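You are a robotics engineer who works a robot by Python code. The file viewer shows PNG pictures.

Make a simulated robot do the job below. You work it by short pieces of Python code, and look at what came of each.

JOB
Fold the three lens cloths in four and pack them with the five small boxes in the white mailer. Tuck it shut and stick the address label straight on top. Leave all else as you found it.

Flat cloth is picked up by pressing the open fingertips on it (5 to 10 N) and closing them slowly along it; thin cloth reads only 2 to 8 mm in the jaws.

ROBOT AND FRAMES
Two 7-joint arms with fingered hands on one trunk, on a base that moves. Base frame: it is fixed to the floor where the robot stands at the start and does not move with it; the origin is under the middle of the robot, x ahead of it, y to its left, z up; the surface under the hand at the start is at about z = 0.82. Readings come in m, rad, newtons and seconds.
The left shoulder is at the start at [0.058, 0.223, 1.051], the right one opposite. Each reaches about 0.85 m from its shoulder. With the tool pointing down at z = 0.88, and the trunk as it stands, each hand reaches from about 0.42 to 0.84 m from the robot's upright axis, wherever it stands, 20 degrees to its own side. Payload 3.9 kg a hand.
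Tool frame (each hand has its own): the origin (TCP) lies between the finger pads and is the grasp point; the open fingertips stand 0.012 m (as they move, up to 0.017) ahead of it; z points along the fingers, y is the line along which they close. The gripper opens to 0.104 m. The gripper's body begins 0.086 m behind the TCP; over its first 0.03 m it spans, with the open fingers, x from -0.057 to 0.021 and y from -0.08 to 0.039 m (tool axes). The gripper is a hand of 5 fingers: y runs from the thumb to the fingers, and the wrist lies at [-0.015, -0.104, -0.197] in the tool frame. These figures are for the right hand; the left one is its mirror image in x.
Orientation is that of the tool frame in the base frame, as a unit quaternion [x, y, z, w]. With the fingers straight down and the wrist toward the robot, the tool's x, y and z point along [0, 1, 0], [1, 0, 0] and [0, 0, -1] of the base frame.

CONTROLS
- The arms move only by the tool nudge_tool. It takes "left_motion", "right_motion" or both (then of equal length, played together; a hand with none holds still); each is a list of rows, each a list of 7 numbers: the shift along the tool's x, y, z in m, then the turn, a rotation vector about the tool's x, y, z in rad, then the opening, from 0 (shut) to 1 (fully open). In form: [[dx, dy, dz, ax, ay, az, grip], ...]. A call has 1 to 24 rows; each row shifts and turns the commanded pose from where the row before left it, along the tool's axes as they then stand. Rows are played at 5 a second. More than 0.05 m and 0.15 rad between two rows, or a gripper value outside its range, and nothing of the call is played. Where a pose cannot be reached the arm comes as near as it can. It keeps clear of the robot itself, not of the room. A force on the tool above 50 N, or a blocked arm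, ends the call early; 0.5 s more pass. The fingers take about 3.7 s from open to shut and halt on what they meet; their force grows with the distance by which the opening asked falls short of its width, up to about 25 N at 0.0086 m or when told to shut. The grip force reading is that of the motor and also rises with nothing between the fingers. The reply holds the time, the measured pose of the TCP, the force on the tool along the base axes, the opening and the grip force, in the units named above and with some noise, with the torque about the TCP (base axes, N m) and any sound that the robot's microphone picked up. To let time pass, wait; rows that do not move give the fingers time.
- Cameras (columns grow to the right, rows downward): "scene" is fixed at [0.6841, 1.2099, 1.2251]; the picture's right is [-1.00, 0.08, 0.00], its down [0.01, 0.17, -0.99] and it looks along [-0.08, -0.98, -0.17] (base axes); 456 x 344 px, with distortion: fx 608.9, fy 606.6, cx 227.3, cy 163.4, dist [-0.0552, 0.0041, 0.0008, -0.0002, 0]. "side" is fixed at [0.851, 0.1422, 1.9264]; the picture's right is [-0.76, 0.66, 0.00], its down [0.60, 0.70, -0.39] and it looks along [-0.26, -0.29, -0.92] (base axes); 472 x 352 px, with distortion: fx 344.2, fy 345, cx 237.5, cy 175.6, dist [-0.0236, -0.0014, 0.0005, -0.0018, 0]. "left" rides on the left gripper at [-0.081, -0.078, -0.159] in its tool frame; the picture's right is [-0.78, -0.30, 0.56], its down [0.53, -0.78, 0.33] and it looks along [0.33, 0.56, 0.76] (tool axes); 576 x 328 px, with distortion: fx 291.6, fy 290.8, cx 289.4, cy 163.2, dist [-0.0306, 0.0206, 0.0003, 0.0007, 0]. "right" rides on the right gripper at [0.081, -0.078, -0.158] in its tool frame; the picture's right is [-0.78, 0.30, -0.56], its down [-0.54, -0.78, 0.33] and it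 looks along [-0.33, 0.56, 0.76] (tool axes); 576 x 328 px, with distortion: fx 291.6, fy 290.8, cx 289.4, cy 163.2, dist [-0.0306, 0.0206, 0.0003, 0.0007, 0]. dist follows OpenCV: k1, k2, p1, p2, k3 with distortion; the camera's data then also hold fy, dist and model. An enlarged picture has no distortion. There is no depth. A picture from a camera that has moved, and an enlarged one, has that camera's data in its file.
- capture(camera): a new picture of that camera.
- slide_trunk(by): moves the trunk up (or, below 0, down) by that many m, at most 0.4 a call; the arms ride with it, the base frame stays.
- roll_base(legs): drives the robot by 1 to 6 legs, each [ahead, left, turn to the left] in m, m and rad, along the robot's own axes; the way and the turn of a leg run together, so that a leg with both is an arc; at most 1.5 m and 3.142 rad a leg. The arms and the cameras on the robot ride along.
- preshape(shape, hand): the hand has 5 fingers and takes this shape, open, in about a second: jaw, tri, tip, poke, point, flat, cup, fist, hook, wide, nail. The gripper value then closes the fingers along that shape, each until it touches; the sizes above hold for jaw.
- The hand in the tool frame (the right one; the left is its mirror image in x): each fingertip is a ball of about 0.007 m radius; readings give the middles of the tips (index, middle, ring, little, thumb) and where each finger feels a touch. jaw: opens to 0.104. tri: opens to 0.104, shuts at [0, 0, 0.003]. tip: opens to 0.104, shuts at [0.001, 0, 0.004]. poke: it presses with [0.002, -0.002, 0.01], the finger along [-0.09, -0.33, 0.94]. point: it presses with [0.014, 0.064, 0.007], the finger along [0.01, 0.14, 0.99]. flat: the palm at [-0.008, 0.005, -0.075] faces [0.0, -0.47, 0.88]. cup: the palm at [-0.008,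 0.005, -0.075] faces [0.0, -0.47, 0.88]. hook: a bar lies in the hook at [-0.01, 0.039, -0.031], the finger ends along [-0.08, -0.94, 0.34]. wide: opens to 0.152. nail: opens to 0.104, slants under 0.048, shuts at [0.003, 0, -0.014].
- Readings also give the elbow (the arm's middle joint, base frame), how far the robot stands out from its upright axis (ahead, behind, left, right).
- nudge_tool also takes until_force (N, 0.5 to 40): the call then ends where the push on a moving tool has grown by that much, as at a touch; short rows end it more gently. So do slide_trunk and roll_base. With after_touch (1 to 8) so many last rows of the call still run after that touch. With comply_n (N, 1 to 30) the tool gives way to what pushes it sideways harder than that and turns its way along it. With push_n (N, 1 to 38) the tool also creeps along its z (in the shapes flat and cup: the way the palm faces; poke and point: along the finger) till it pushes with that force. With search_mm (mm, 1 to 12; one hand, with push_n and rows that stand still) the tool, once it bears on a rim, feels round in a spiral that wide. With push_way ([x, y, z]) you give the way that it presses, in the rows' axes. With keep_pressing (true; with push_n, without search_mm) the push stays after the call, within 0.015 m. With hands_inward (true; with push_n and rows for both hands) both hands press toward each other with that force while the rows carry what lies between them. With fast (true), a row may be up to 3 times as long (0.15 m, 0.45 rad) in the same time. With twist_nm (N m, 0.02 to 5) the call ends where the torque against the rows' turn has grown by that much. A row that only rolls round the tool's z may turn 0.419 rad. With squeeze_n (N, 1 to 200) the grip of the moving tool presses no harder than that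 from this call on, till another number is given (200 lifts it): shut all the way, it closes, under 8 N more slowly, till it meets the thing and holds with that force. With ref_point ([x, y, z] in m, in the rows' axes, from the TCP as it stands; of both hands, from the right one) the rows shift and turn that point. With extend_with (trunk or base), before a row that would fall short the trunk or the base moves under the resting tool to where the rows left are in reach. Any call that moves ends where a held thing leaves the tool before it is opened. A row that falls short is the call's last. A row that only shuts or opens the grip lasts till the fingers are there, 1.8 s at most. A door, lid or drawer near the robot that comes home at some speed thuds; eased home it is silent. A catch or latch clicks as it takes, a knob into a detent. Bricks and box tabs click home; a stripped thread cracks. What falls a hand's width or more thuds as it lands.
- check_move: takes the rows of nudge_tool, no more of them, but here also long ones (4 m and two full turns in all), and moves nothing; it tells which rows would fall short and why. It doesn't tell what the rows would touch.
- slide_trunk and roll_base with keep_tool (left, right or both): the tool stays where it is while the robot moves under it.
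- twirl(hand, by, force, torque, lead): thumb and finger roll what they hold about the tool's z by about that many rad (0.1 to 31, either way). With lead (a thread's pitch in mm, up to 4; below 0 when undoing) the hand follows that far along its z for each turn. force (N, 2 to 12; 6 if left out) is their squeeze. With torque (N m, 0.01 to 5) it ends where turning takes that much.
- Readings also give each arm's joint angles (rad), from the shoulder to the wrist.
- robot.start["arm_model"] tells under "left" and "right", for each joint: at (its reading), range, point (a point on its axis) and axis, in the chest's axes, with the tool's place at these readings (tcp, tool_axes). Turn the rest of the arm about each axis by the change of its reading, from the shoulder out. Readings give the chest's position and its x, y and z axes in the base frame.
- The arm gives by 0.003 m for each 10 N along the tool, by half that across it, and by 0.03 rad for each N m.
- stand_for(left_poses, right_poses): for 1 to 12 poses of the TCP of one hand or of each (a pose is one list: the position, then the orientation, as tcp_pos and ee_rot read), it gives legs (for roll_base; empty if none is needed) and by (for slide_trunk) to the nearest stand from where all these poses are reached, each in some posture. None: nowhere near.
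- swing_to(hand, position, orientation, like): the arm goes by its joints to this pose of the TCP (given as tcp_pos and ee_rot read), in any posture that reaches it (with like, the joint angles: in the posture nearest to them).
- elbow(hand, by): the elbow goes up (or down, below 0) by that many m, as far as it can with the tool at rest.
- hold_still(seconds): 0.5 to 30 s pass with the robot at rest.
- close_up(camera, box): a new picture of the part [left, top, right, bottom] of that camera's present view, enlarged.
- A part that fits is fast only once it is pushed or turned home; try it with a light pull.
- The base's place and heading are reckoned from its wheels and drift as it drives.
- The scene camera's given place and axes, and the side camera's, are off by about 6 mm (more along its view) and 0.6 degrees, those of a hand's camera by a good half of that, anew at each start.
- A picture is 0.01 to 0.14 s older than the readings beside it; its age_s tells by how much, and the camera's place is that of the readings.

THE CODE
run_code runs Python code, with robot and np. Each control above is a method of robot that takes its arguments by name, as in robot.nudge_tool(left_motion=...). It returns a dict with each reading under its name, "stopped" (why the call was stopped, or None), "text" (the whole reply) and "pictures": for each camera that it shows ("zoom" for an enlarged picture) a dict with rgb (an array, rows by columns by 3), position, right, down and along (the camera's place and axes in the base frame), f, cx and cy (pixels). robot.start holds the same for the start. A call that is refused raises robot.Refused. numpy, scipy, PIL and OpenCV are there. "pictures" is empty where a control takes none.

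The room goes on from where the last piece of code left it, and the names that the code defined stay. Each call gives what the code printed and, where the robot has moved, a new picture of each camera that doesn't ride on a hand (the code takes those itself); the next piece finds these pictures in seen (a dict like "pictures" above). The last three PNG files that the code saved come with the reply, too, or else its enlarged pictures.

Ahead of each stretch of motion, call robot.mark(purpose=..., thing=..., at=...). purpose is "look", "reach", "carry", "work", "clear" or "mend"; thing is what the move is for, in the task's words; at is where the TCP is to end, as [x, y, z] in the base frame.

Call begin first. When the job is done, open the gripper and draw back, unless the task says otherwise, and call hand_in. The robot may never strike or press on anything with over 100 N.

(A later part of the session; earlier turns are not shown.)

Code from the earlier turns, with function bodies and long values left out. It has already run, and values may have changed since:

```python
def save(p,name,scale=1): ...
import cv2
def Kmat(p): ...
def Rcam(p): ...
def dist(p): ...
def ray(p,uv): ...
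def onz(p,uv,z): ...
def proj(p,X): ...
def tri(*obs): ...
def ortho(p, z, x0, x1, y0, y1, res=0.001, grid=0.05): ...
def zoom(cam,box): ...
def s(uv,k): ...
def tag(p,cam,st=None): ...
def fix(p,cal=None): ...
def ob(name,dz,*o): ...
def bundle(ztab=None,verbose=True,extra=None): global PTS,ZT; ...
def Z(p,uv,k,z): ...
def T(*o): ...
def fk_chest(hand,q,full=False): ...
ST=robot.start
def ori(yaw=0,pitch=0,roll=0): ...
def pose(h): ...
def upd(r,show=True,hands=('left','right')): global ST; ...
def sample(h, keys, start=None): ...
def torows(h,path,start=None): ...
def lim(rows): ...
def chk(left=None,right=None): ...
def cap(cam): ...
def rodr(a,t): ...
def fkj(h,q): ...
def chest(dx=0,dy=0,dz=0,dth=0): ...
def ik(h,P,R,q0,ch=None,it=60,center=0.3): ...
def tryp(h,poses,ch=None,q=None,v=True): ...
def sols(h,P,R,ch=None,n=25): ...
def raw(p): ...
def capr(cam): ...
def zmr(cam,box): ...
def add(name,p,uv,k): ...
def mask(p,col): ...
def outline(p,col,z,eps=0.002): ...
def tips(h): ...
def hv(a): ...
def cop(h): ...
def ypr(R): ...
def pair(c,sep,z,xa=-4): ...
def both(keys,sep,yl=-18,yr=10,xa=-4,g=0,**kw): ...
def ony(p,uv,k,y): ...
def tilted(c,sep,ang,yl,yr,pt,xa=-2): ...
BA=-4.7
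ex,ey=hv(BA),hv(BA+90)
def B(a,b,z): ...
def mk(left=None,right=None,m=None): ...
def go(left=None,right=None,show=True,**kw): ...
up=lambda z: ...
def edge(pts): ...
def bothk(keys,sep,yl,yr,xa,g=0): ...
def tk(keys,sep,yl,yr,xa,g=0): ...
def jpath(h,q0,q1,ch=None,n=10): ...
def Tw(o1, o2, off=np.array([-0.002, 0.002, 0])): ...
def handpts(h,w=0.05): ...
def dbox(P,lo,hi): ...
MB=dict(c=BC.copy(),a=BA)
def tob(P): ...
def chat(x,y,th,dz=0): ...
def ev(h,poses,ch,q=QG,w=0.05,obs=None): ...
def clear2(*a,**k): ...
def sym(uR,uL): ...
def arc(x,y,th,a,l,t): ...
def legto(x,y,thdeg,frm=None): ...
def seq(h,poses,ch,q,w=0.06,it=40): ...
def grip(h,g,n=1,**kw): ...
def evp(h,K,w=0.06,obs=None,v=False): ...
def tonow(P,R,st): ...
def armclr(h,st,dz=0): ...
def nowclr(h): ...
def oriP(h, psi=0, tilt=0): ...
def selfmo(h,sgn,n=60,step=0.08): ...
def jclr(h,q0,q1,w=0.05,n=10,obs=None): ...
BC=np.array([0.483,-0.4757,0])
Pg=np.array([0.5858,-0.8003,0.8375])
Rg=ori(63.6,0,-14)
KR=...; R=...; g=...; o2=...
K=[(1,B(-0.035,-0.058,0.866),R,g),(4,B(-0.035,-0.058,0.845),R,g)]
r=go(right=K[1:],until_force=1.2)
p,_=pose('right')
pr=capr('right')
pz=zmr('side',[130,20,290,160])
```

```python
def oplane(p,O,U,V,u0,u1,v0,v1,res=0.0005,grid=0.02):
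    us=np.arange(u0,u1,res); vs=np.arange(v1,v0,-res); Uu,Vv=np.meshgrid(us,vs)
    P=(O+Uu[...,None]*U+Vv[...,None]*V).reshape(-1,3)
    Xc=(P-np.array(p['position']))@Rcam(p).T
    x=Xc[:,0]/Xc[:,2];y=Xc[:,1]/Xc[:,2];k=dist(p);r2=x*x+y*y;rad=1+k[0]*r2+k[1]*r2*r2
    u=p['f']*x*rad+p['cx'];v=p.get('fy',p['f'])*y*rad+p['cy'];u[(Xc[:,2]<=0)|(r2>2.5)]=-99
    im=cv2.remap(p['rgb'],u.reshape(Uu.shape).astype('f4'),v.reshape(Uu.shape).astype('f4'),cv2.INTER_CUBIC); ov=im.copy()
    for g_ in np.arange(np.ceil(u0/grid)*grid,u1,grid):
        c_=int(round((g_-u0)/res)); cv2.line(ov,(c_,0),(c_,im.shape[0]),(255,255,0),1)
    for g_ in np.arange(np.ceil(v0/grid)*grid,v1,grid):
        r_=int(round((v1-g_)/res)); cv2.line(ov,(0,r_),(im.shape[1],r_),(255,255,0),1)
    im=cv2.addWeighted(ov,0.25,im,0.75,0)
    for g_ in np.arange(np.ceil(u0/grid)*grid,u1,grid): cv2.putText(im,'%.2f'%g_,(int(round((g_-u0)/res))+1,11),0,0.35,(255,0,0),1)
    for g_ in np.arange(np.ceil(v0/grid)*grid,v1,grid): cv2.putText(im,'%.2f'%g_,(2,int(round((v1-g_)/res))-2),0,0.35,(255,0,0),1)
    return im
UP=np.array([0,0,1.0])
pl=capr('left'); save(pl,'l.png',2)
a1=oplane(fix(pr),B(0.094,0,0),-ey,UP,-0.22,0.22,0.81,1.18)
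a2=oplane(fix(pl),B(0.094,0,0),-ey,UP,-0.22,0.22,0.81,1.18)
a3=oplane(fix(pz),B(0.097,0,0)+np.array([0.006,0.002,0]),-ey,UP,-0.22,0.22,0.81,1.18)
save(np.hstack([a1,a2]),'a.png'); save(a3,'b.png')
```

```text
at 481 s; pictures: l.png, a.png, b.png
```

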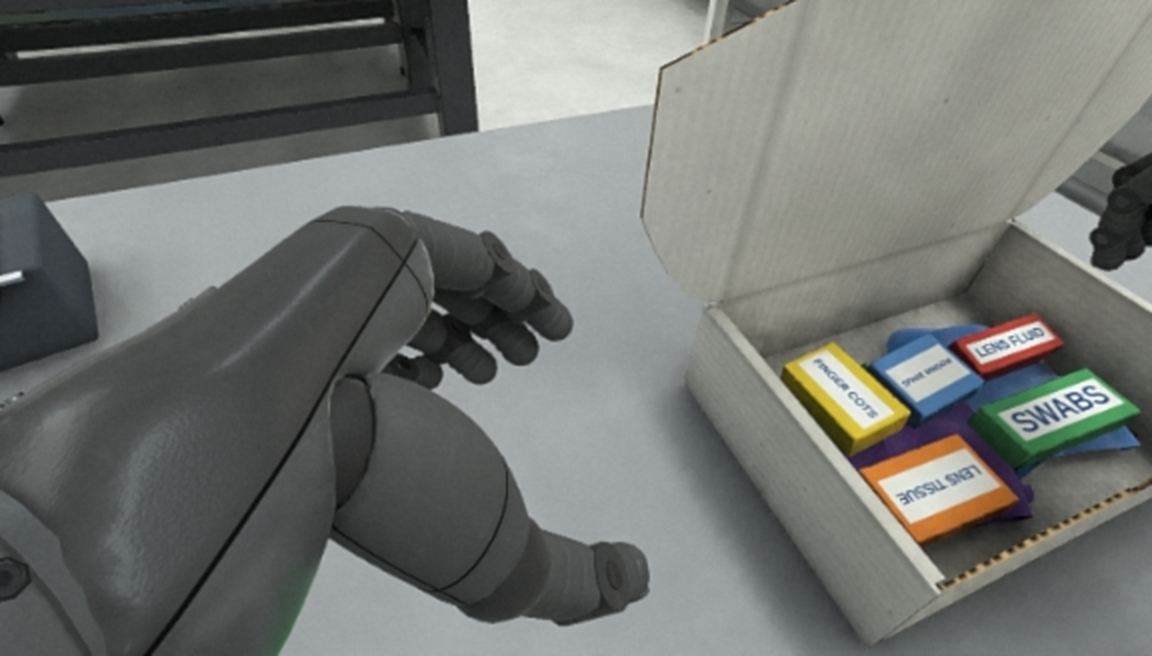

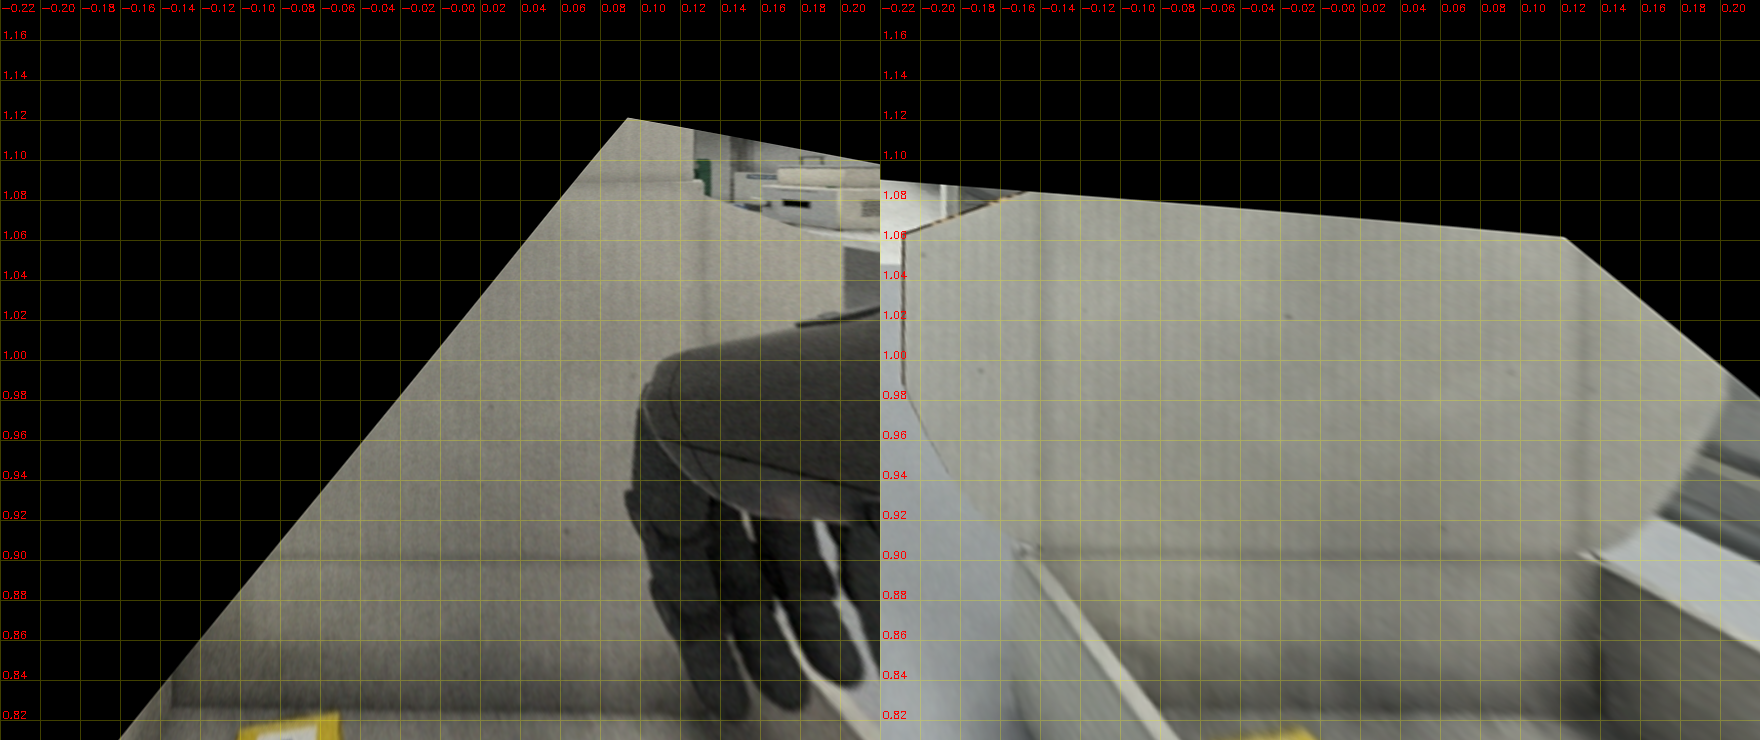

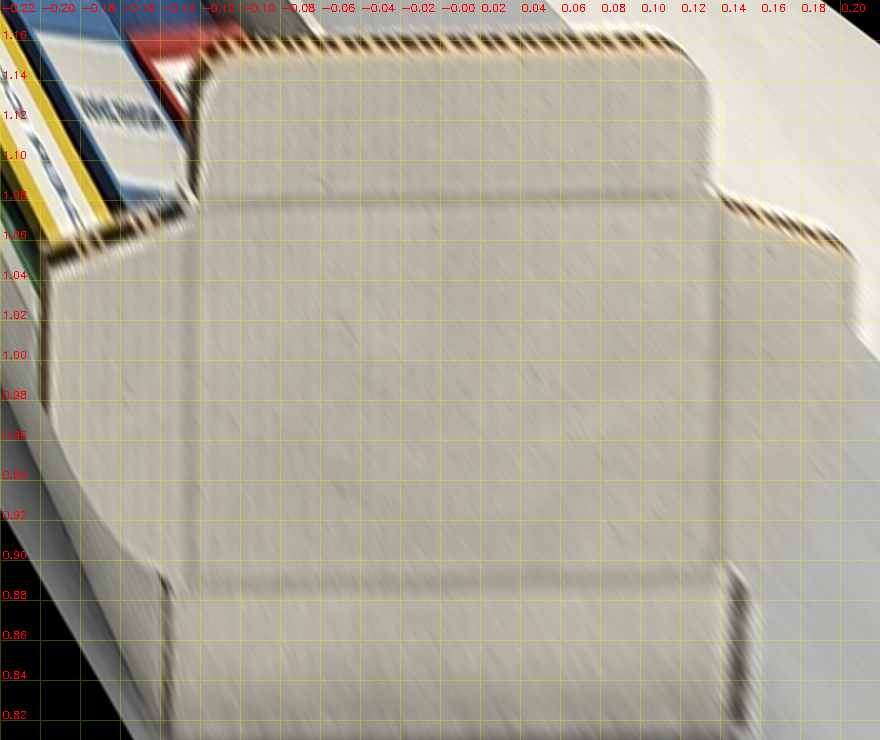

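```python
HA,HZ,LD,TW=0.096,0.9005,0.19,0.071
def lidf(th):
    t=np.radians(th); u=-np.cos(t)*ex+np.sin(t)*UP; n=-np.sin(t)*ex-np.cos(t)*UP; return u,n
def tuckpt(th,ph,r,off=0,b=0):
    u,n=lidf(th); f=np.radians(ph); t=u*np.cos(f)+n*np.sin(f); nt=-u*np.sin(f)+n*np.cos(f)
    return B(HA,b,HZ)+LD*u+r*t-off*nt
Rk=ori(-4.7,56)
cE=np.array([-0.011,0.053,-0.012]); cT=np.array([-0.011,0.059,0.004])
edge=lambda th,ph,gap=0: tuckpt(th,ph,TW,0.002)-Rk@(cE-np.array([0,gap,0]))
tipp=lambda th,ph: tuckpt(th,ph,0.055,0.009)-Rk@cT
for a in [(90,0),(85,4),(84,15),(85,30),(87,48)]: print(a,tob(edge(*a)).round(3))
for a in [(87,48),(88,65),(90,82),(90,100)]: print(a,tob(tipp(*a)).round(3))
robot.mark(purpose='reach',thing='tuck flap of the white mailer',at=list(edge(90,0)))
KR=[(5,B(-0.015,-0.02,1.085),ori(-4.7,38),0.85),(3,edge(90,0,0.025)-0.025*ex+up(0.005),Rk,1.0),(1,edge(90,0,0.012),Rk,1.0)]
o=evp('right',KR,0.1,v=True); r=chk(right=KR)
```

```text
(90, 0) [[0.078 0.011 1.111]]
(85, 4) [[0.051 0.011 1.11 ]]
(84, 15) [[0.033 0.011 1.106]]
(85, 30) [[0.021 0.011 1.098]]
(87, 48) [[0.012 0.011 1.086]]
(87, 48) [[0.013 0.011 1.085]]
(88, 65) [[0.006 0.011 1.073]]
(90, 82) [[0.006 0.011 1.06 ]]
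(90, 100) [[0.004 0.011 1.043]]
[ 0.449 -0.532  0.986] 0.0 0.2 (0.054, 0.062, 0.187) [ 0.25 -0.8   1.07]
[ 0.451 -0.522  1.014] 0.0 0.23 (0.059, 0.084, 0.208) [ 0.25 -0.8   1.1 ]
[ 0.455 -0.513  1.04 ] 0.0 0.24 (0.059, 0.104, 0.223) [ 0.26 -0.8   1.13]
[ 0.46  -0.503  1.064] 0.0 0.26 (0.058, 0.123, 0.233) [ 0.26 -0.8   1.14]
[ 0.466 -0.494  1.085] 0.0 0.27 (0.056, 0.14, 0.236) [ 0.26 -0.79  1.15]
[ 0.487 -0.484  1.107] 0.0 0.3 (0.04, 0.164, 0.236) [ 0.27 -0.78  1.16]
[ 0.521 -0.475  1.128] 0.0 0.39 (0.012, 0.192, 0.229) [ 0.27 -0.77  1.16]
[ 0.551 -0.47   1.137] 0.0 0.47 (0.015, 0.184, 0.208) [ 0.27 -0.76  1.15]
[ 0.569 -0.472  1.121] 0.0 0.54 (0.009, 0.164, 0.19) [ 0.27 -0.76  1.14]
rows 9 err 0.000 marg 0.20 clr [0.009 0.062 0.187]
  rows right 9 max step 0.041 turn 0.126
every row is in reach
right fingertips at the last pose, as now bent (base frame): [[0.589, -0.468, 1.145], [0.588, -0.485, 1.145], [0.585, -0.501, 1.147], [0.573, -0.515, 1.155], [0.552, -0.471, 1.092]]
at 481 s; pictures: scene, side
```

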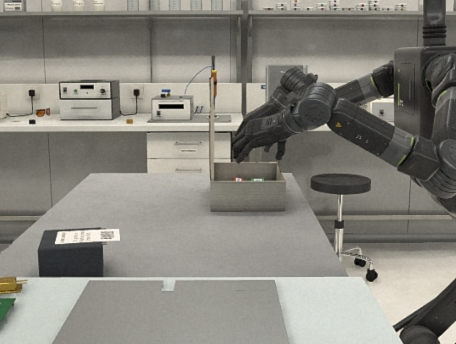

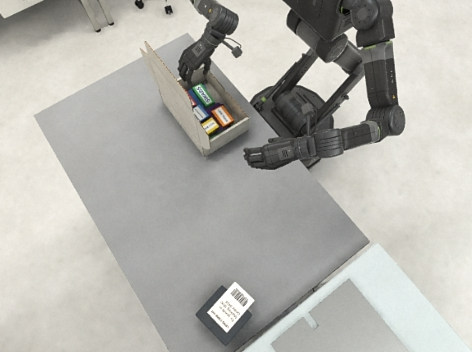

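```python
KR=[(1,B(-0.028,-0.06,0.98),ori(-4.7,10,-6),1.0),(5,B(-0.015,-0.02,1.10),ori(-4.7,42),1.0),(2,B(0.03,0.003,1.142),ori(-4.7,53),1.0),(1,edge(90,0,0.03)-0.012*ex+up(0.008),Rk,1.0),(2,edge(90,0,0.012),Rk,1.0)]
o=evp('right',KR,0.1)
go(right=KR,squeeze_n=20); print(tips('right'))
pc=zmr('scene',[150,20,330,220]); save(pc,'c.png',2)
pr=capr('right'); save(pr,'r.png',2)
```

```text
rows 16 err 0.000 marg 0.21 clr [0.009 0.047 0.178]
t 484.3 stopped: None
  > right joints allow a turn about the tool's z of: [1.571, -1.571]
   right [ 0.5684 -0.4726  1.1199] F [-1.1, 0.3, 0.6] w 0.0976 gf 0.1
[[ 0.6037 -0.4694  1.1652]
 [ 0.6034 -0.4862  1.1663]
 [ 0.5991 -0.502   1.1687]
 [ 0.5811 -0.517   1.1758]
 [ 0.5365 -0.4697  1.0711]]
at 485 s; pictures: scene, side, c.png, r.png
```

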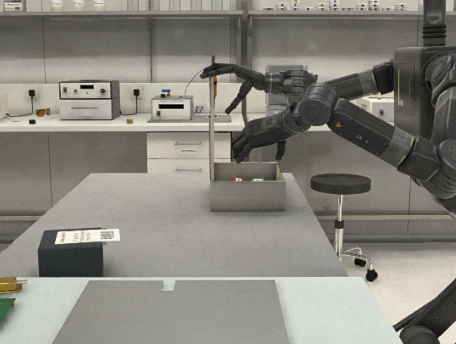

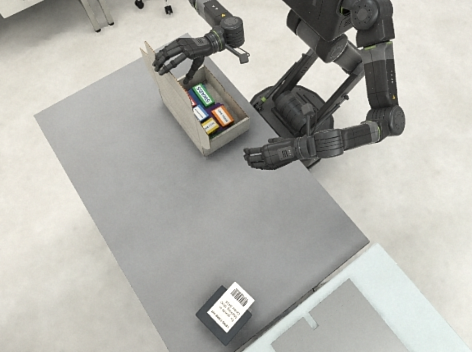

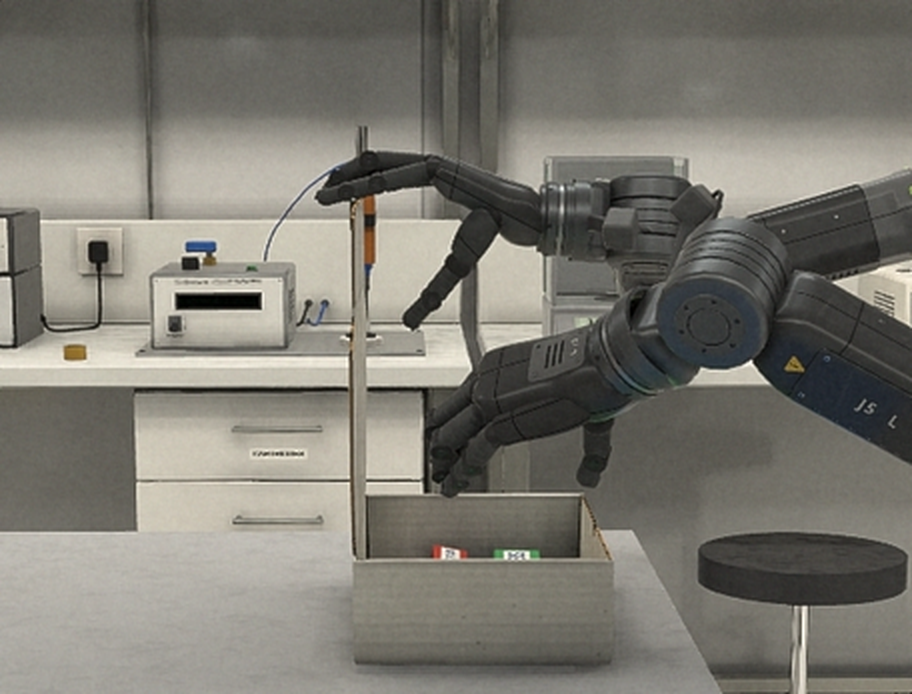

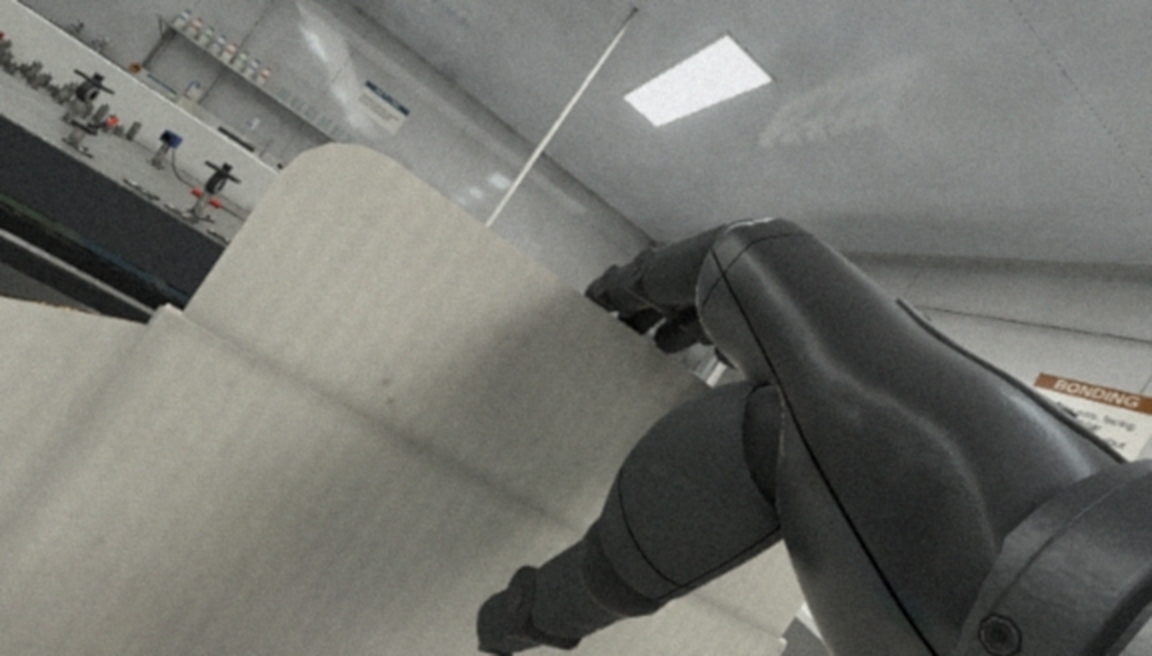

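```python
robot.mark(purpose='work',thing='tuck flap of the white mailer',at=list(tipp(90,100)))
KR=[(1,edge(90,0),Rk,1.0),(2,edge(86,4),Rk,1.0),(2,edge(84,15),Rk,1.0),(2,edge(85,30),Rk,1.0)]
go(right=KR,until_force=15)
pc=zmr('scene',[150,20,330,220]); save(pc,'c.png',2)
pr=capr('right'); save(pr,'r.png',2)
```

```text
t 488.1 stopped: None
  > right_touch: [[0.0068, 0.0419, -0.0236], -, -, -, -]
  > right joints allow a turn about the tool's z of: [1.222, -4.363]
   right [ 0.5024 -0.4657  1.1025] F [-1.7, 0.2, 7.7] w 0.0945 gf 0.1
   off target right [-0.0021  0.0007  0.0041] 0.009
at 489 s; pictures: scene, side, c.png, r.png
```

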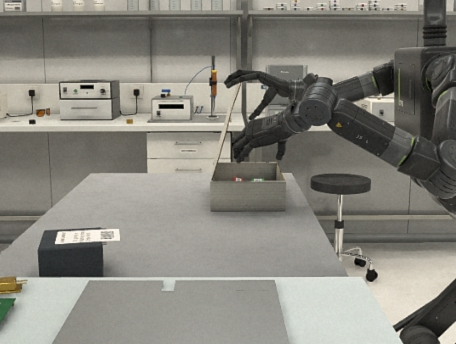

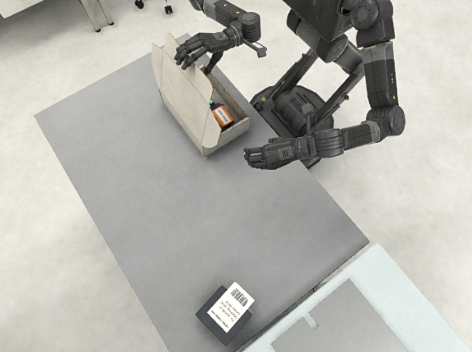

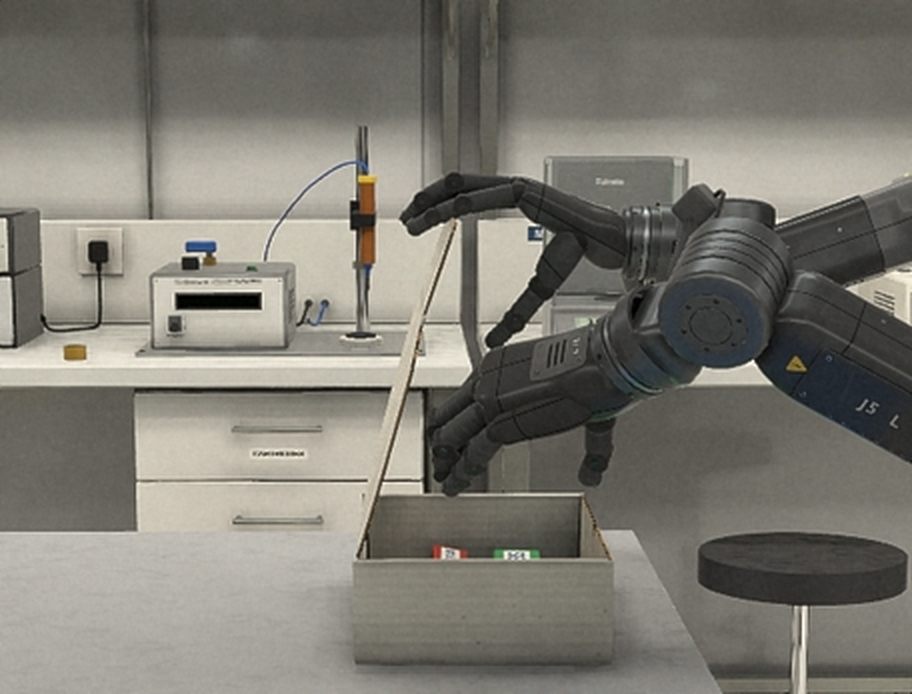

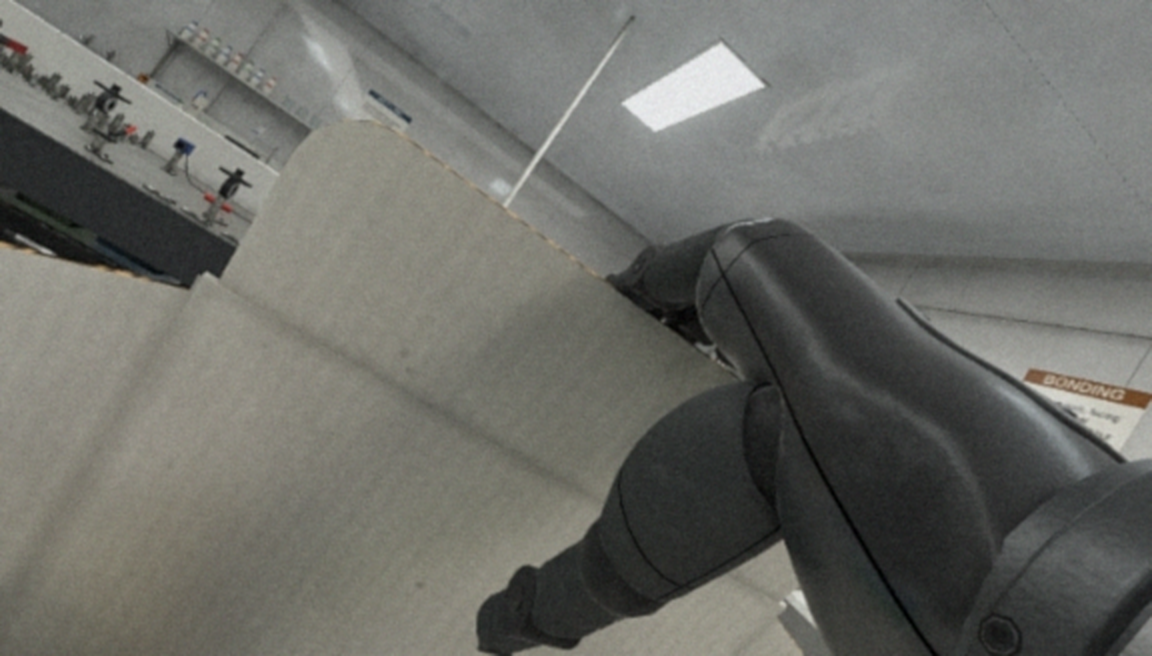

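```python
print(ST['right_fingertips'],ST['right_touch'],ST['right_joint angles'])
p,R_=pose('right'); Ec=p+R_@np.array([0.0068,0.0419,-0.0236]); print('edge',tob(Ec).round(4),np.hypot(*(tob(Ec)[0][[0,2]]-[HA,HZ])))
def onb(p,uv,k,b):
    q=fix(p); o=np.array(q['position']); X=onz(q,s(uv,k),o[2]-0.1); d=X-o
    if d@np.array(q['along'])<0: d=-d
    t=(b-(o-BC)@ey)/(d@ey); return tob(o+t*d)[0]
for n,uv,b in [('hinge',(358,556),0.135),('crease',(420,322),0.133),('top',(457,222),0.11),('front rim',(611,560),0.145)]: print(n,onb(pc,uv,2,b).round(4))
r=robot.hold_still(seconds=0.5); print(r['right_ft_force'],r.get('right_mean force'),r['right_moment'])
```

```text
[[0.0055, 0.05, 0.0054], [-0.0107, 0.0586, 0.0039], [-0.0268, 0.0589, 0.0001], [-0.0432, 0.0561, -0.0195], [0.0003, -0.0584, 0.0008]] [[0.0068, 0.0419, -0.0236], None, None, None, None] [1.25, 0.223, -1.353, 1.936, -0.363, -1.611, 1.33]
edge [[0.022  0.0183 1.1505]] 0.2606924865666325
hinge [0.1015 0.135  0.8998]
crease [0.0544 0.133  1.0772]
top [0.0266 0.11   1.15  ]
front rim [-0.0894  0.145   0.8986]
[-1.1, 0.4, 5.4] [-1.21, 0.46, 5.22] [0.03, 0.11, -0.05]
at 491 s; pictures: scene, side
```

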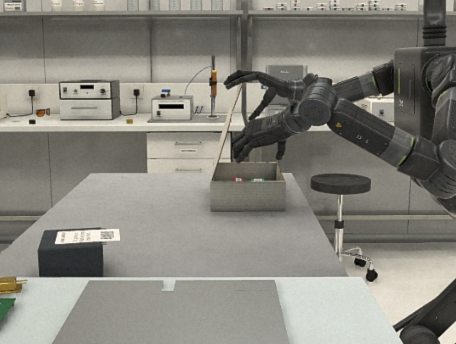

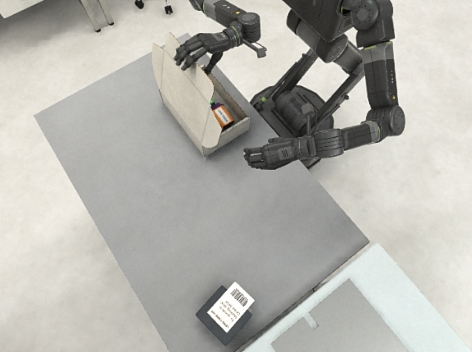

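```python
def cw(w): return np.array([0.0068,0.0419-0.5*(0.104-w)+0.2*(0.104-w),-0.0236])
def thumbinfo(P,R,w,th):
    t=P+R@np.array([0,-0.008-0.5*w,0.003]); u,n=lidf(th); d=t-B(HA,0,HZ); return 'thumb d %.3f off %.4f'%(d@u,d@n)
for th,ph,pit,w in [(75,6,56,0.104),(75,6,68,0.1),(75,7,78,0.09),(76,10,85,0.075),(79,20,90,0.065),(82,30,95,0.06),(82,30,90,0.05),(82,30,95,0.07)]:
    R_=ori(-4.7,pit); E=tuckpt(th,ph,TW,0.002,0.018); P=E-R_@cw(w)
    print(th,ph,pit,w,tob(E).round(3),tob(P).round(3),thumbinfo(P,R_,w,th))
ev('right',[(P,R_)],chest(),ST['right_joint angles'],w=0.06)
```

```text
75 6 56 0.104 [[0.023 0.018 1.151]] [[0.019 0.011 1.103]] thumb d 0.174 off 0.0649
75 6 68 0.1 [[0.023 0.018 1.151]] [[0.03  0.011 1.104]] thumb d 0.166 off 0.0436
75 7 78 0.09 [[0.022 0.018 1.151]] [[0.037 0.011 1.109]] thumb d 0.168 off 0.0241
76 10 85 0.075 [[0.023 0.018 1.151]] [[0.044 0.011 1.115]] thumb d 0.177 off 0.0108
79 20 90 0.065 [[0.025 0.018 1.149]] [[0.048 0.011 1.119]] thumb d 0.183 off 0.0098
82 30 95 0.06 [[0.027 0.018 1.146]] [[0.053 0.011 1.119]] thumb d 0.184 off 0.0107
82 30 90 0.05 [[0.027 0.018 1.146]] [[0.051 0.011 1.12 ]] thumb d 0.191 off 0.0156
82 30 95 0.07 [[0.027 0.018 1.146]] [[0.054 0.011 1.116]] thumb d 0.176 off 0.0111
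right [ 0.537 -0.469  1.116] err 0.000 marg 0.59 [ 1.01  0.19 -1.35  1.55 -1.34 -1.31  1.73] elb [ 0.22 -0.74  0.99] clr (0.026, 0.053, 0.058)
at 491 s; pictures: none, as the robot has not moved
```

```python
KR=[]
for th,ph,pit,w in [(75,6,68,0.1),(75,7,78,0.09),(76,10,85,0.078),(79,20,91,0.07),(82,30,97,0.068)]:
    R_=ori(-4.7,pit); E=tuckpt(th,ph,TW,0.002,0.018); KR.append((2,E-R_@cw(w),R_,w/0.104))
r=chk(right=KR)
if 'every row is in reach' in r['text']:
    go(right=KR,until_force=15); print(ST['right_fingertips'],ST['right_joint angles'])
pc=zmr('scene',[150,20,330,220]); save(pc,'c.png',2)
pr=capr('right'); save(pr,'r.png',2)
```

```text
rows right 10 max step 0.006 turn 0.101
every row is in reach
right fingertips at the last pose, as now bent (base frame): [[0.539, -0.465, 1.163], [0.536, -0.481, 1.173], [0.531, -0.496, 1.173], [0.511, -0.511, 1.167], [0.548, -0.47, 1.056]]
t 495.8 stopped: None
  > right_touch: [[0.0065, 0.03, -0.0151], -, -, [-0.0439, 0.03, -0.0139], [0.0011, -0.0252, 0.0106]]
  > right joints allow a turn about the tool's z of: [1.92, -2.793]
   right [ 0.5405 -0.4695  1.1152] F [-1.3, 1.5, 3.6] w 0.0423 gf 2.2
   off target right [ 0.0021 -0.0005 -0.0026] 0.011
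[[0.0052, 0.0276, 0.0032], [-0.0109, 0.0278, 0.003], [-0.0282, 0.0254, -0.0002], [-0.0427, 0.0353, -0.0117], [0.0012, -0.0246, 0.0019]] [1.22, 0.199, -1.63, 1.522, -1.164, -1.524, 1.826]
at 496 s; pictures: scene, side, c.png, r.png
```

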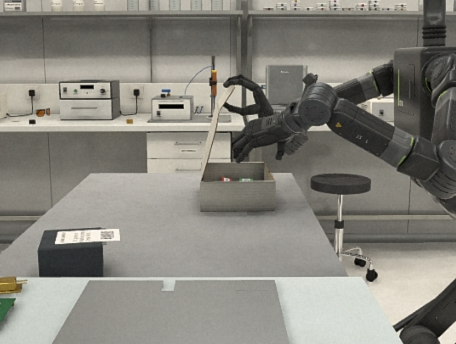

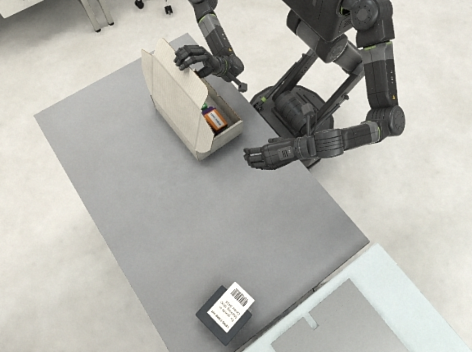

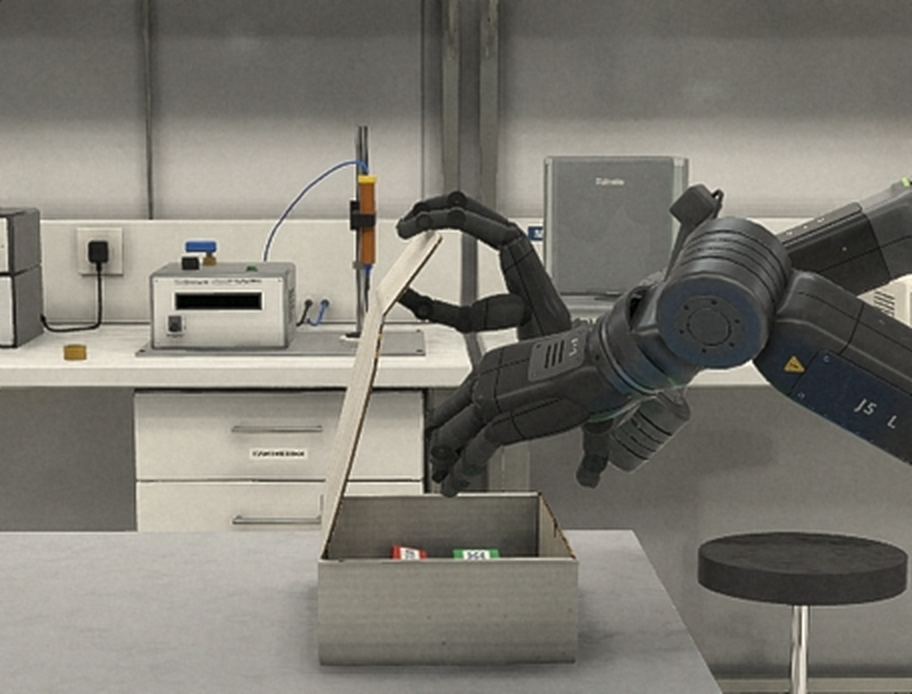

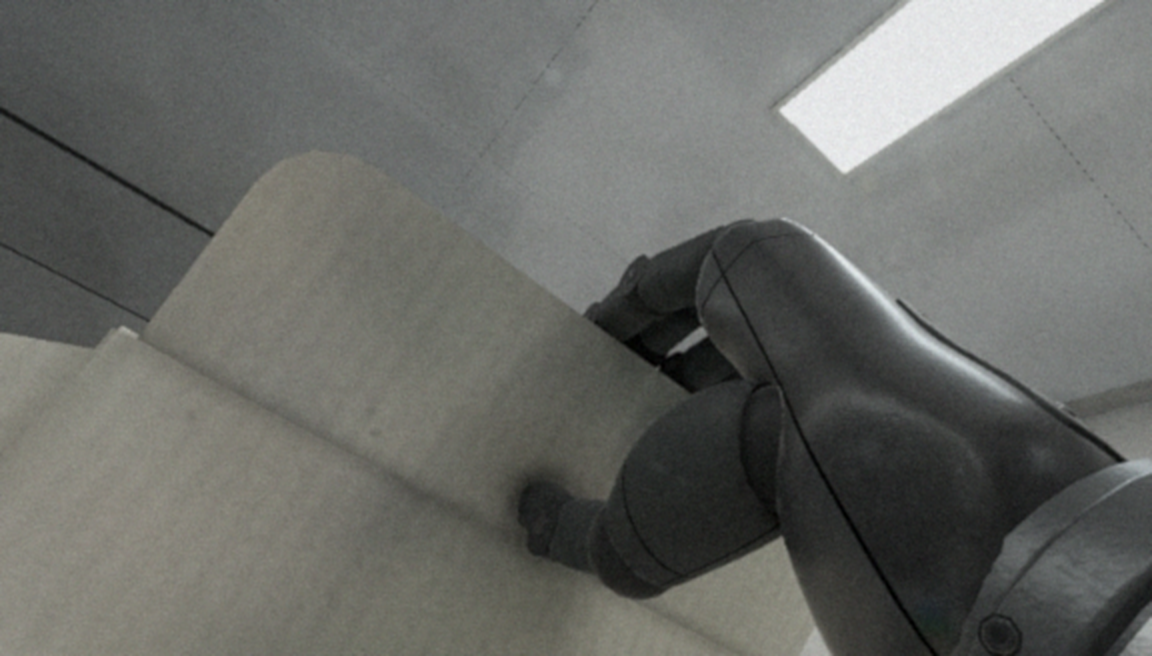

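```python
pl0=pl; pl=capr('left'); save(pl,'l.png',2)
pz0=pz; pz=zmr('side',[130,20,290,160]); save(pz,'z.png',2)
print('old FL bottom',tob(Z(pl0,(872,646),2,0.82)).round(4),'BL bottom',tob(Z(pl0,(686,388),2,0.82)).round(4),'FL top',tob(Z(pl0,(937,597),2,0.901)).round(4),'BR inner top',tob(Z(pl0,(1012,222),2,0.901)).round(4))
for n,uv,b in [('hinge',(323,556),0.135),('crease',(384,316),0.133),('top',(441,236),0.11),('front rim',(577,560),0.145)]: print(n,onb(pc,uv,2,b).round(4))
```

```text
old FL bottom [[-0.0985  0.1464  0.82  ]] BL bottom [[0.0944 0.1496 0.82  ]] FL top [[-0.0991  0.1517  0.901 ]] BR inner top [[ 0.0926 -0.1355  0.901 ]]
hinge [0.128  0.135  0.8999]
crease [0.0812 0.133  1.0817]
top [0.0386 0.11   1.1396]
front rim [-0.0638  0.145   0.8987]
at 496 s; pictures: l.png, z.png
```

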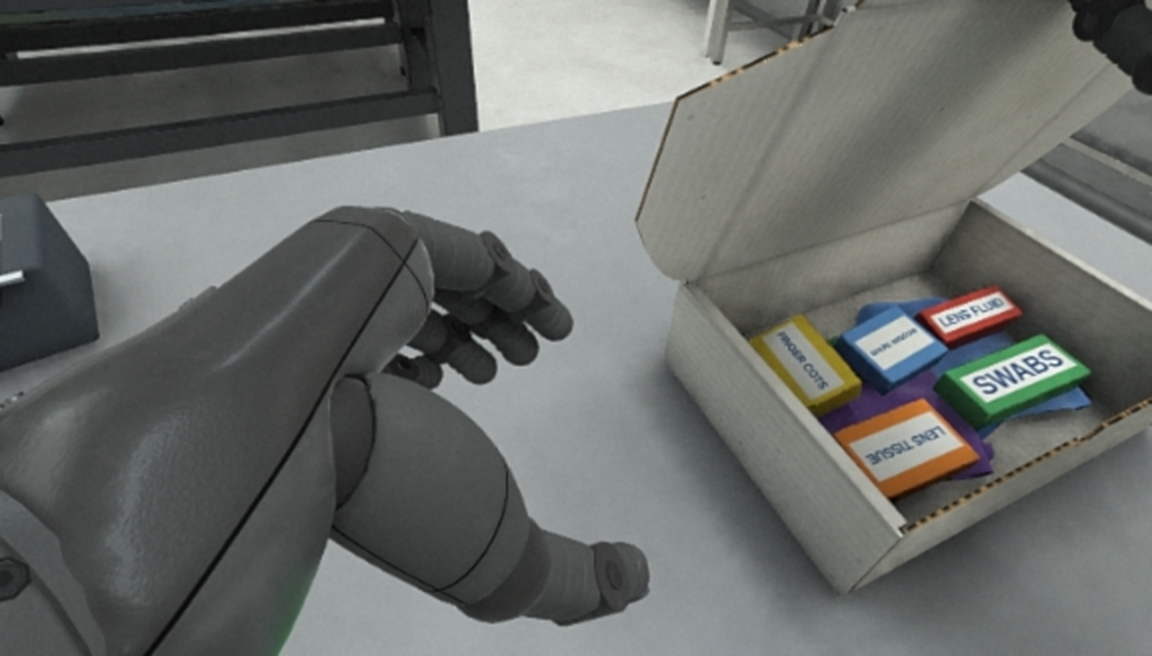

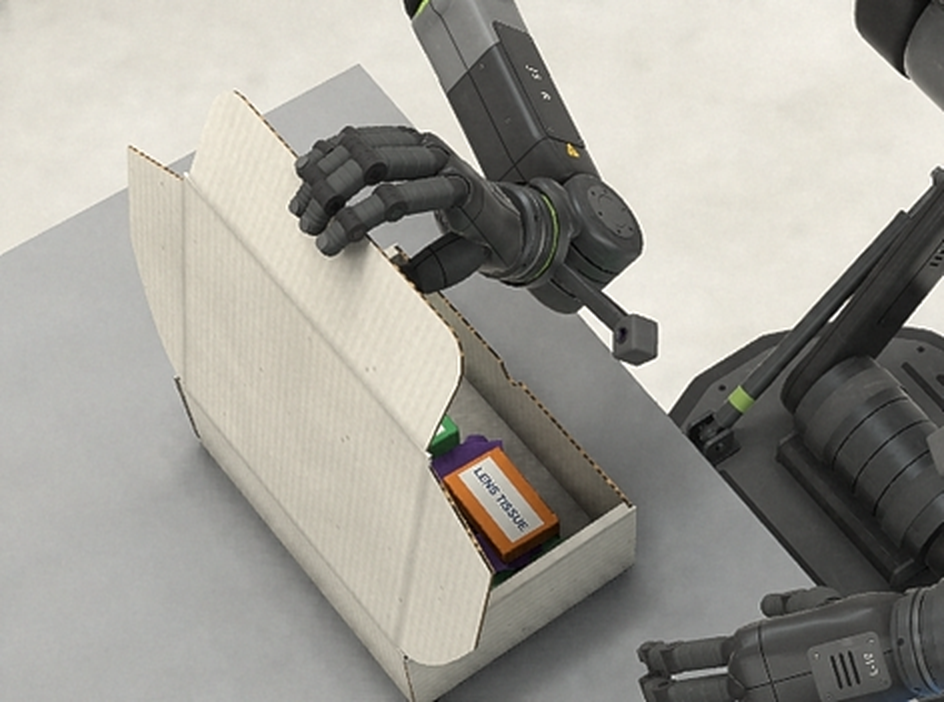

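```python
def fit2(A,Bn):
    A=np.array(A)[:,:2];Bn=np.array(Bn)[:,:2];a=A-A.mean(0);b=Bn-Bn.mean(0)
    t=np.arctan2((a[:,0]*b[:,1]-a[:,1]*b[:,0]).sum(),(a*b).sum()); Rz=np.array([[np.cos(t),-np.sin(t)],[np.sin(t),np.cos(t)]])
    d=Bn.mean(0)-Rz@A.mean(0); return Rz,d,np.degrees(t),np.abs(A@Rz.T+d-Bn).max()
def setmb(c,a):
    global BC,BA,ex,ey
    BC=np.array([c[0],c[1],0.0]);BA=a;ex=hv(a);ey=hv(a+90);MB['c']=BC.copy();MB['a']=a
A=[Z(pl0,(872,646),2,0.82),Z(pl0,(686,388),2,0.82),Z(pl0,(937,597),2,0.901),Z(pl0,(1012,222),2,0.901)]
N=[Z(pl,(845,594),2,0.82),Z(pl,(666,360),2,0.82),Z(pl,(902,538),2,0.901),Z(pl,(972,200),2,0.901)]
Rz,d,t,e=fit2(A,N); c=Rz@BC[:2]+d; print(t,e,c,c-BC[:2])
setmb(c,BA+t)
p,R_=pose('right'); print('edge',tob(p+R_@np.array([0.0065,0.03,-0.0151])).round(4),'thumb',tob(p+R_@np.array([0.0011,-0.0252,0.0106])).round(4))
print(tob(tuckpt(75.5,22,TW,0.002)).round(4),tob(tuckpt(75.5,22,0,0)).round(4))
```

```text
1.7602051255771634 0.002570897057634136 [ 0.515  -0.4803] [ 0.032  -0.0046]
edge [[0.0068 0.0191 1.1433]] thumb [[0.0382 0.0127 1.0913]]
[[ 0.0078 -0.      1.1427]] [[ 0.0484 -0.      1.0844]]
at 496 s; pictures: none, as the robot has not moved
```

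```python
Rk=ori(BA,68)
cE=np.array([-0.011,0.051,-0.012])
edge=lambda th,ph,gap=0: tuckpt(th,ph,TW,0.002)-Rk@(cE-np.array([0,gap,0]))
p,R_=pose('right'); T1=edge(76,17,0.012); print(tob(p).round(3),tob(T1).round(3))
go(right=[(2,p-0.003*ex,ori(BA,92),1.0),(5,T1,Rk,1.0)]); print(ST['right_fingertips'])
pc=zmr('scene',[150,20,330,220]); save(pc,'c.png',2)
```

```text
[[0.025 0.012 1.115]] [[0.012 0.011 1.106]]
t 497.8 stopped: None
  > right joints allow a turn about the tool's z of: [1.571, -2.094]
   right [ 0.5269 -0.4696  1.1049] F [-1.2, 0.6, 0.9] w 0.0953 gf 0.0
[[0.0055, 0.058, 0.0029], [-0.0109, 0.0586, 0.0033], [-0.0279, 0.0588, 0.0005], [-0.0423, 0.0573, -0.0205], [-0.0004, -0.0593, 0.0011]]
at 498 s; pictures: scene, side, c.png
```

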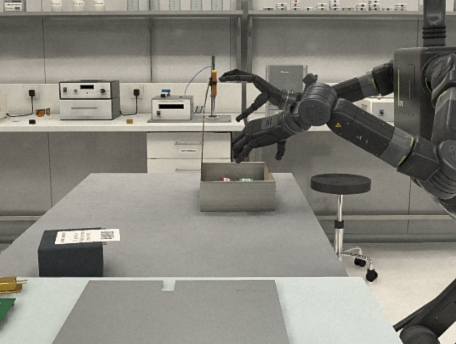

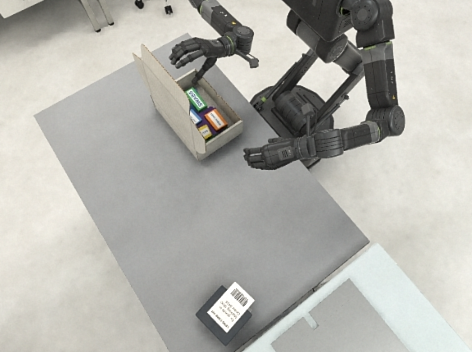

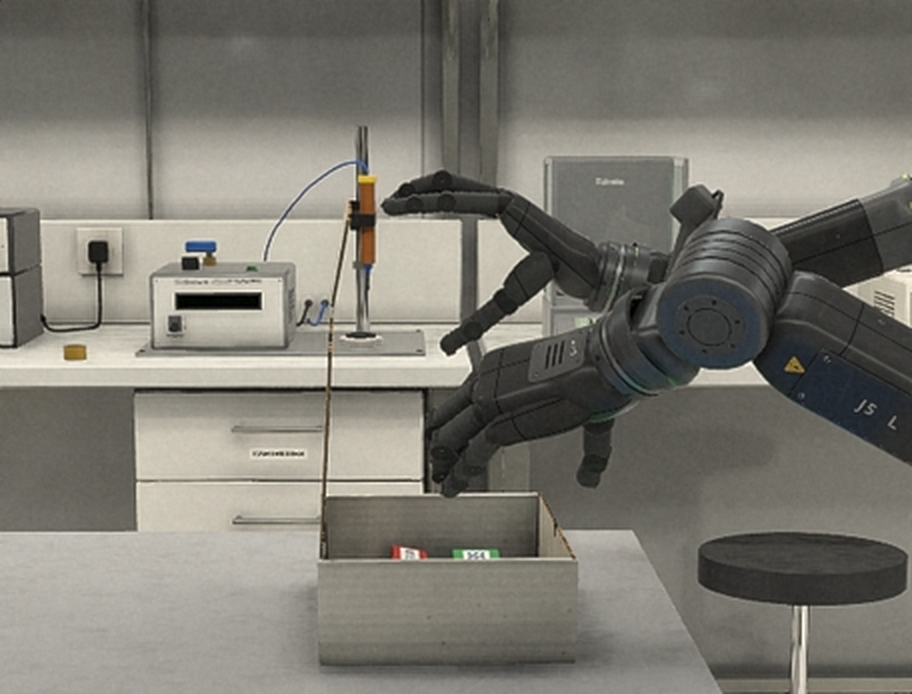

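```python
for n,uv,b in [('hinge',(322,556),0.135),('crease',(332,312),0.133),('top',(349,203),0.11)]: print(n,onb(pc,uv,2,b).round(4))
Rk=ori(BA,70)
cE=np.array([-0.011,0.050,-0.010]); cT=np.array([-0.011,0.0586,0.0035])
edge=lambda th,ph,gap=0: tuckpt(th,ph,TW,0.002)-Rk@(cE-np.array([0,gap,0]))
tipp=lambda th,ph: tuckpt(th,ph,0.057,0.009)-Rk@cT
p,R_=pose('right')
for a in [(87.5,8),(89,18),(90,30),(90,45),(90,62)]: print(a,tob(edge(*a)).round(3))
for a in [(90,62),(90,75),(90,88),(90,100)]: print(a,tob(tipp(*a)).round(3))
go(right=[(1,p+up(0.02)+0.008*ex,Rk,1.0),(2,edge(87.5,8,0.016),Rk,1.0),(1,edge(87.5,8,0.004),Rk,1.0)],show=False)
KR=[(1,edge(87.5,8),Rk,1.0),(1,edge(88.5,18)-up(0.003),Rk,1.0),(2,edge(89,30)-up(0.004),Rk,1.0),(2,edge(89.5,45)-up(0.004),Rk,1.0)]
go(right=KR,until_force=16)
pc=zmr('scene',[150,20,330,220]); save(pc,'c.png',2)
```

```text
hinge [0.1006 0.135  0.9001]
crease [0.0917 0.133  1.0848]
top [0.0785 0.11   1.1642]
(87.5, 8) [[0.069 0.011 1.11 ]]
(89, 18) [[0.064 0.011 1.108]]
(90, 30) [[0.055 0.011 1.103]]
(90, 45) [[0.04  0.011 1.092]]
(90, 62) [[0.027 0.011 1.075]]
(90, 62) [[0.027 0.011 1.071]]
(90, 75) [[0.02  0.011 1.06 ]]
(90, 88) [[0.016 0.011 1.048]]
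(90, 100) [[0.015 0.011 1.036]]
t 503.5 stopped: None
  > right_touch: [[0.0065, 0.051, -0.0167], -, -, -, -]
  > right joints allow a turn about the tool's z of: [1.745, -2.094]
   right [ 0.5494 -0.4704  1.0967] F [-4.3, 0.8, 16.2] w 0.0953 gf 0.1
   off target right [-0.0035  0.0008  0.0094] 0.023
at 504 s; pictures: scene, side, c.png
```

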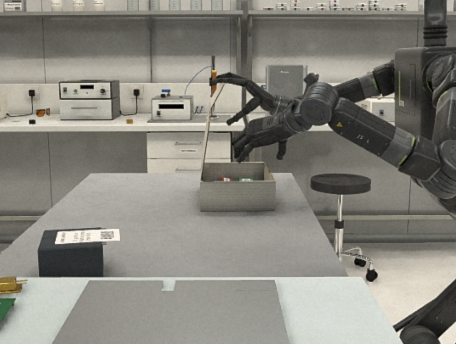

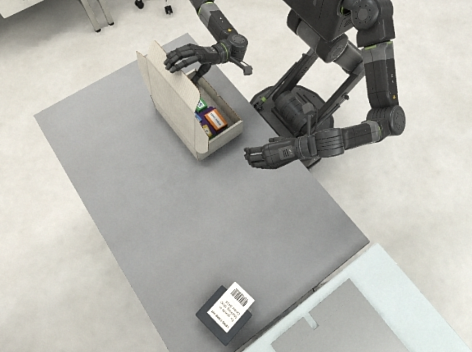

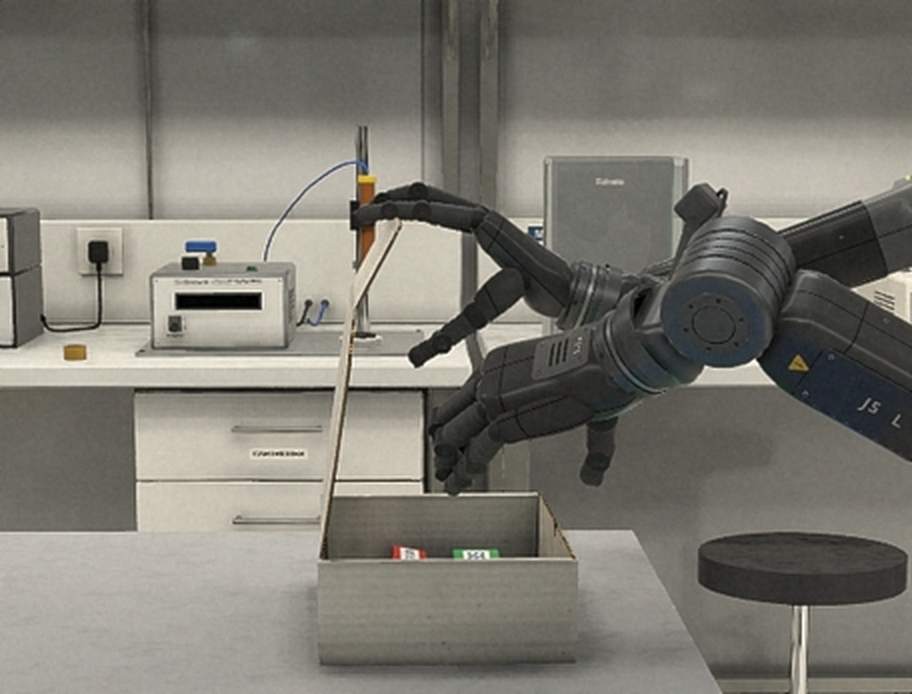

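```python
p,R_=pose('right'); print('edge',tob(p+R_@np.array([0.0065,0.051,-0.0167])).round(4),tob(tuckpt(82,22,TW,0.002)).round(4))
cE=np.array([-0.011,0.051,-0.0167]); tipp=lambda th,ph: tuckpt(th,ph,0.051,0.009)-Rk@cT
KR=[(2,edge(86,45)-up(0.006),Rk,1.0),(2,edge(88,62)-up(0.005),Rk,1.0)]
for k in KR: print(tob(k[1]).round(3))
print(tob(tipp(88,62)).round(3))
go(right=KR,until_force=10)
pc=zmr('scene',[150,20,330,220]); save(pc,'c.png',2)
```

```text
edge [[0.0344 0.0177 1.1504]] [[ 0.0358 -0.      1.1511]]
[[0.029 0.011 1.078]]
[[0.025 0.011 1.065]]
[[0.024 0.011 1.067]]
t 507.4 stopped: None
  > right_touch: [[0.0054, 0.0456, 0.0065], -, -, -, -]
  > right joints allow a turn about the tool's z of: [1.745, -2.094]
   right [ 0.5419 -0.4714  1.058 ] F [-2.4, 1.1, 5.9] w 0.0953 gf 0.1
   off target right [ 0.0017 -0.0009 -0.0067] 0.015
at 507 s; pictures: scene, side, c.png
```

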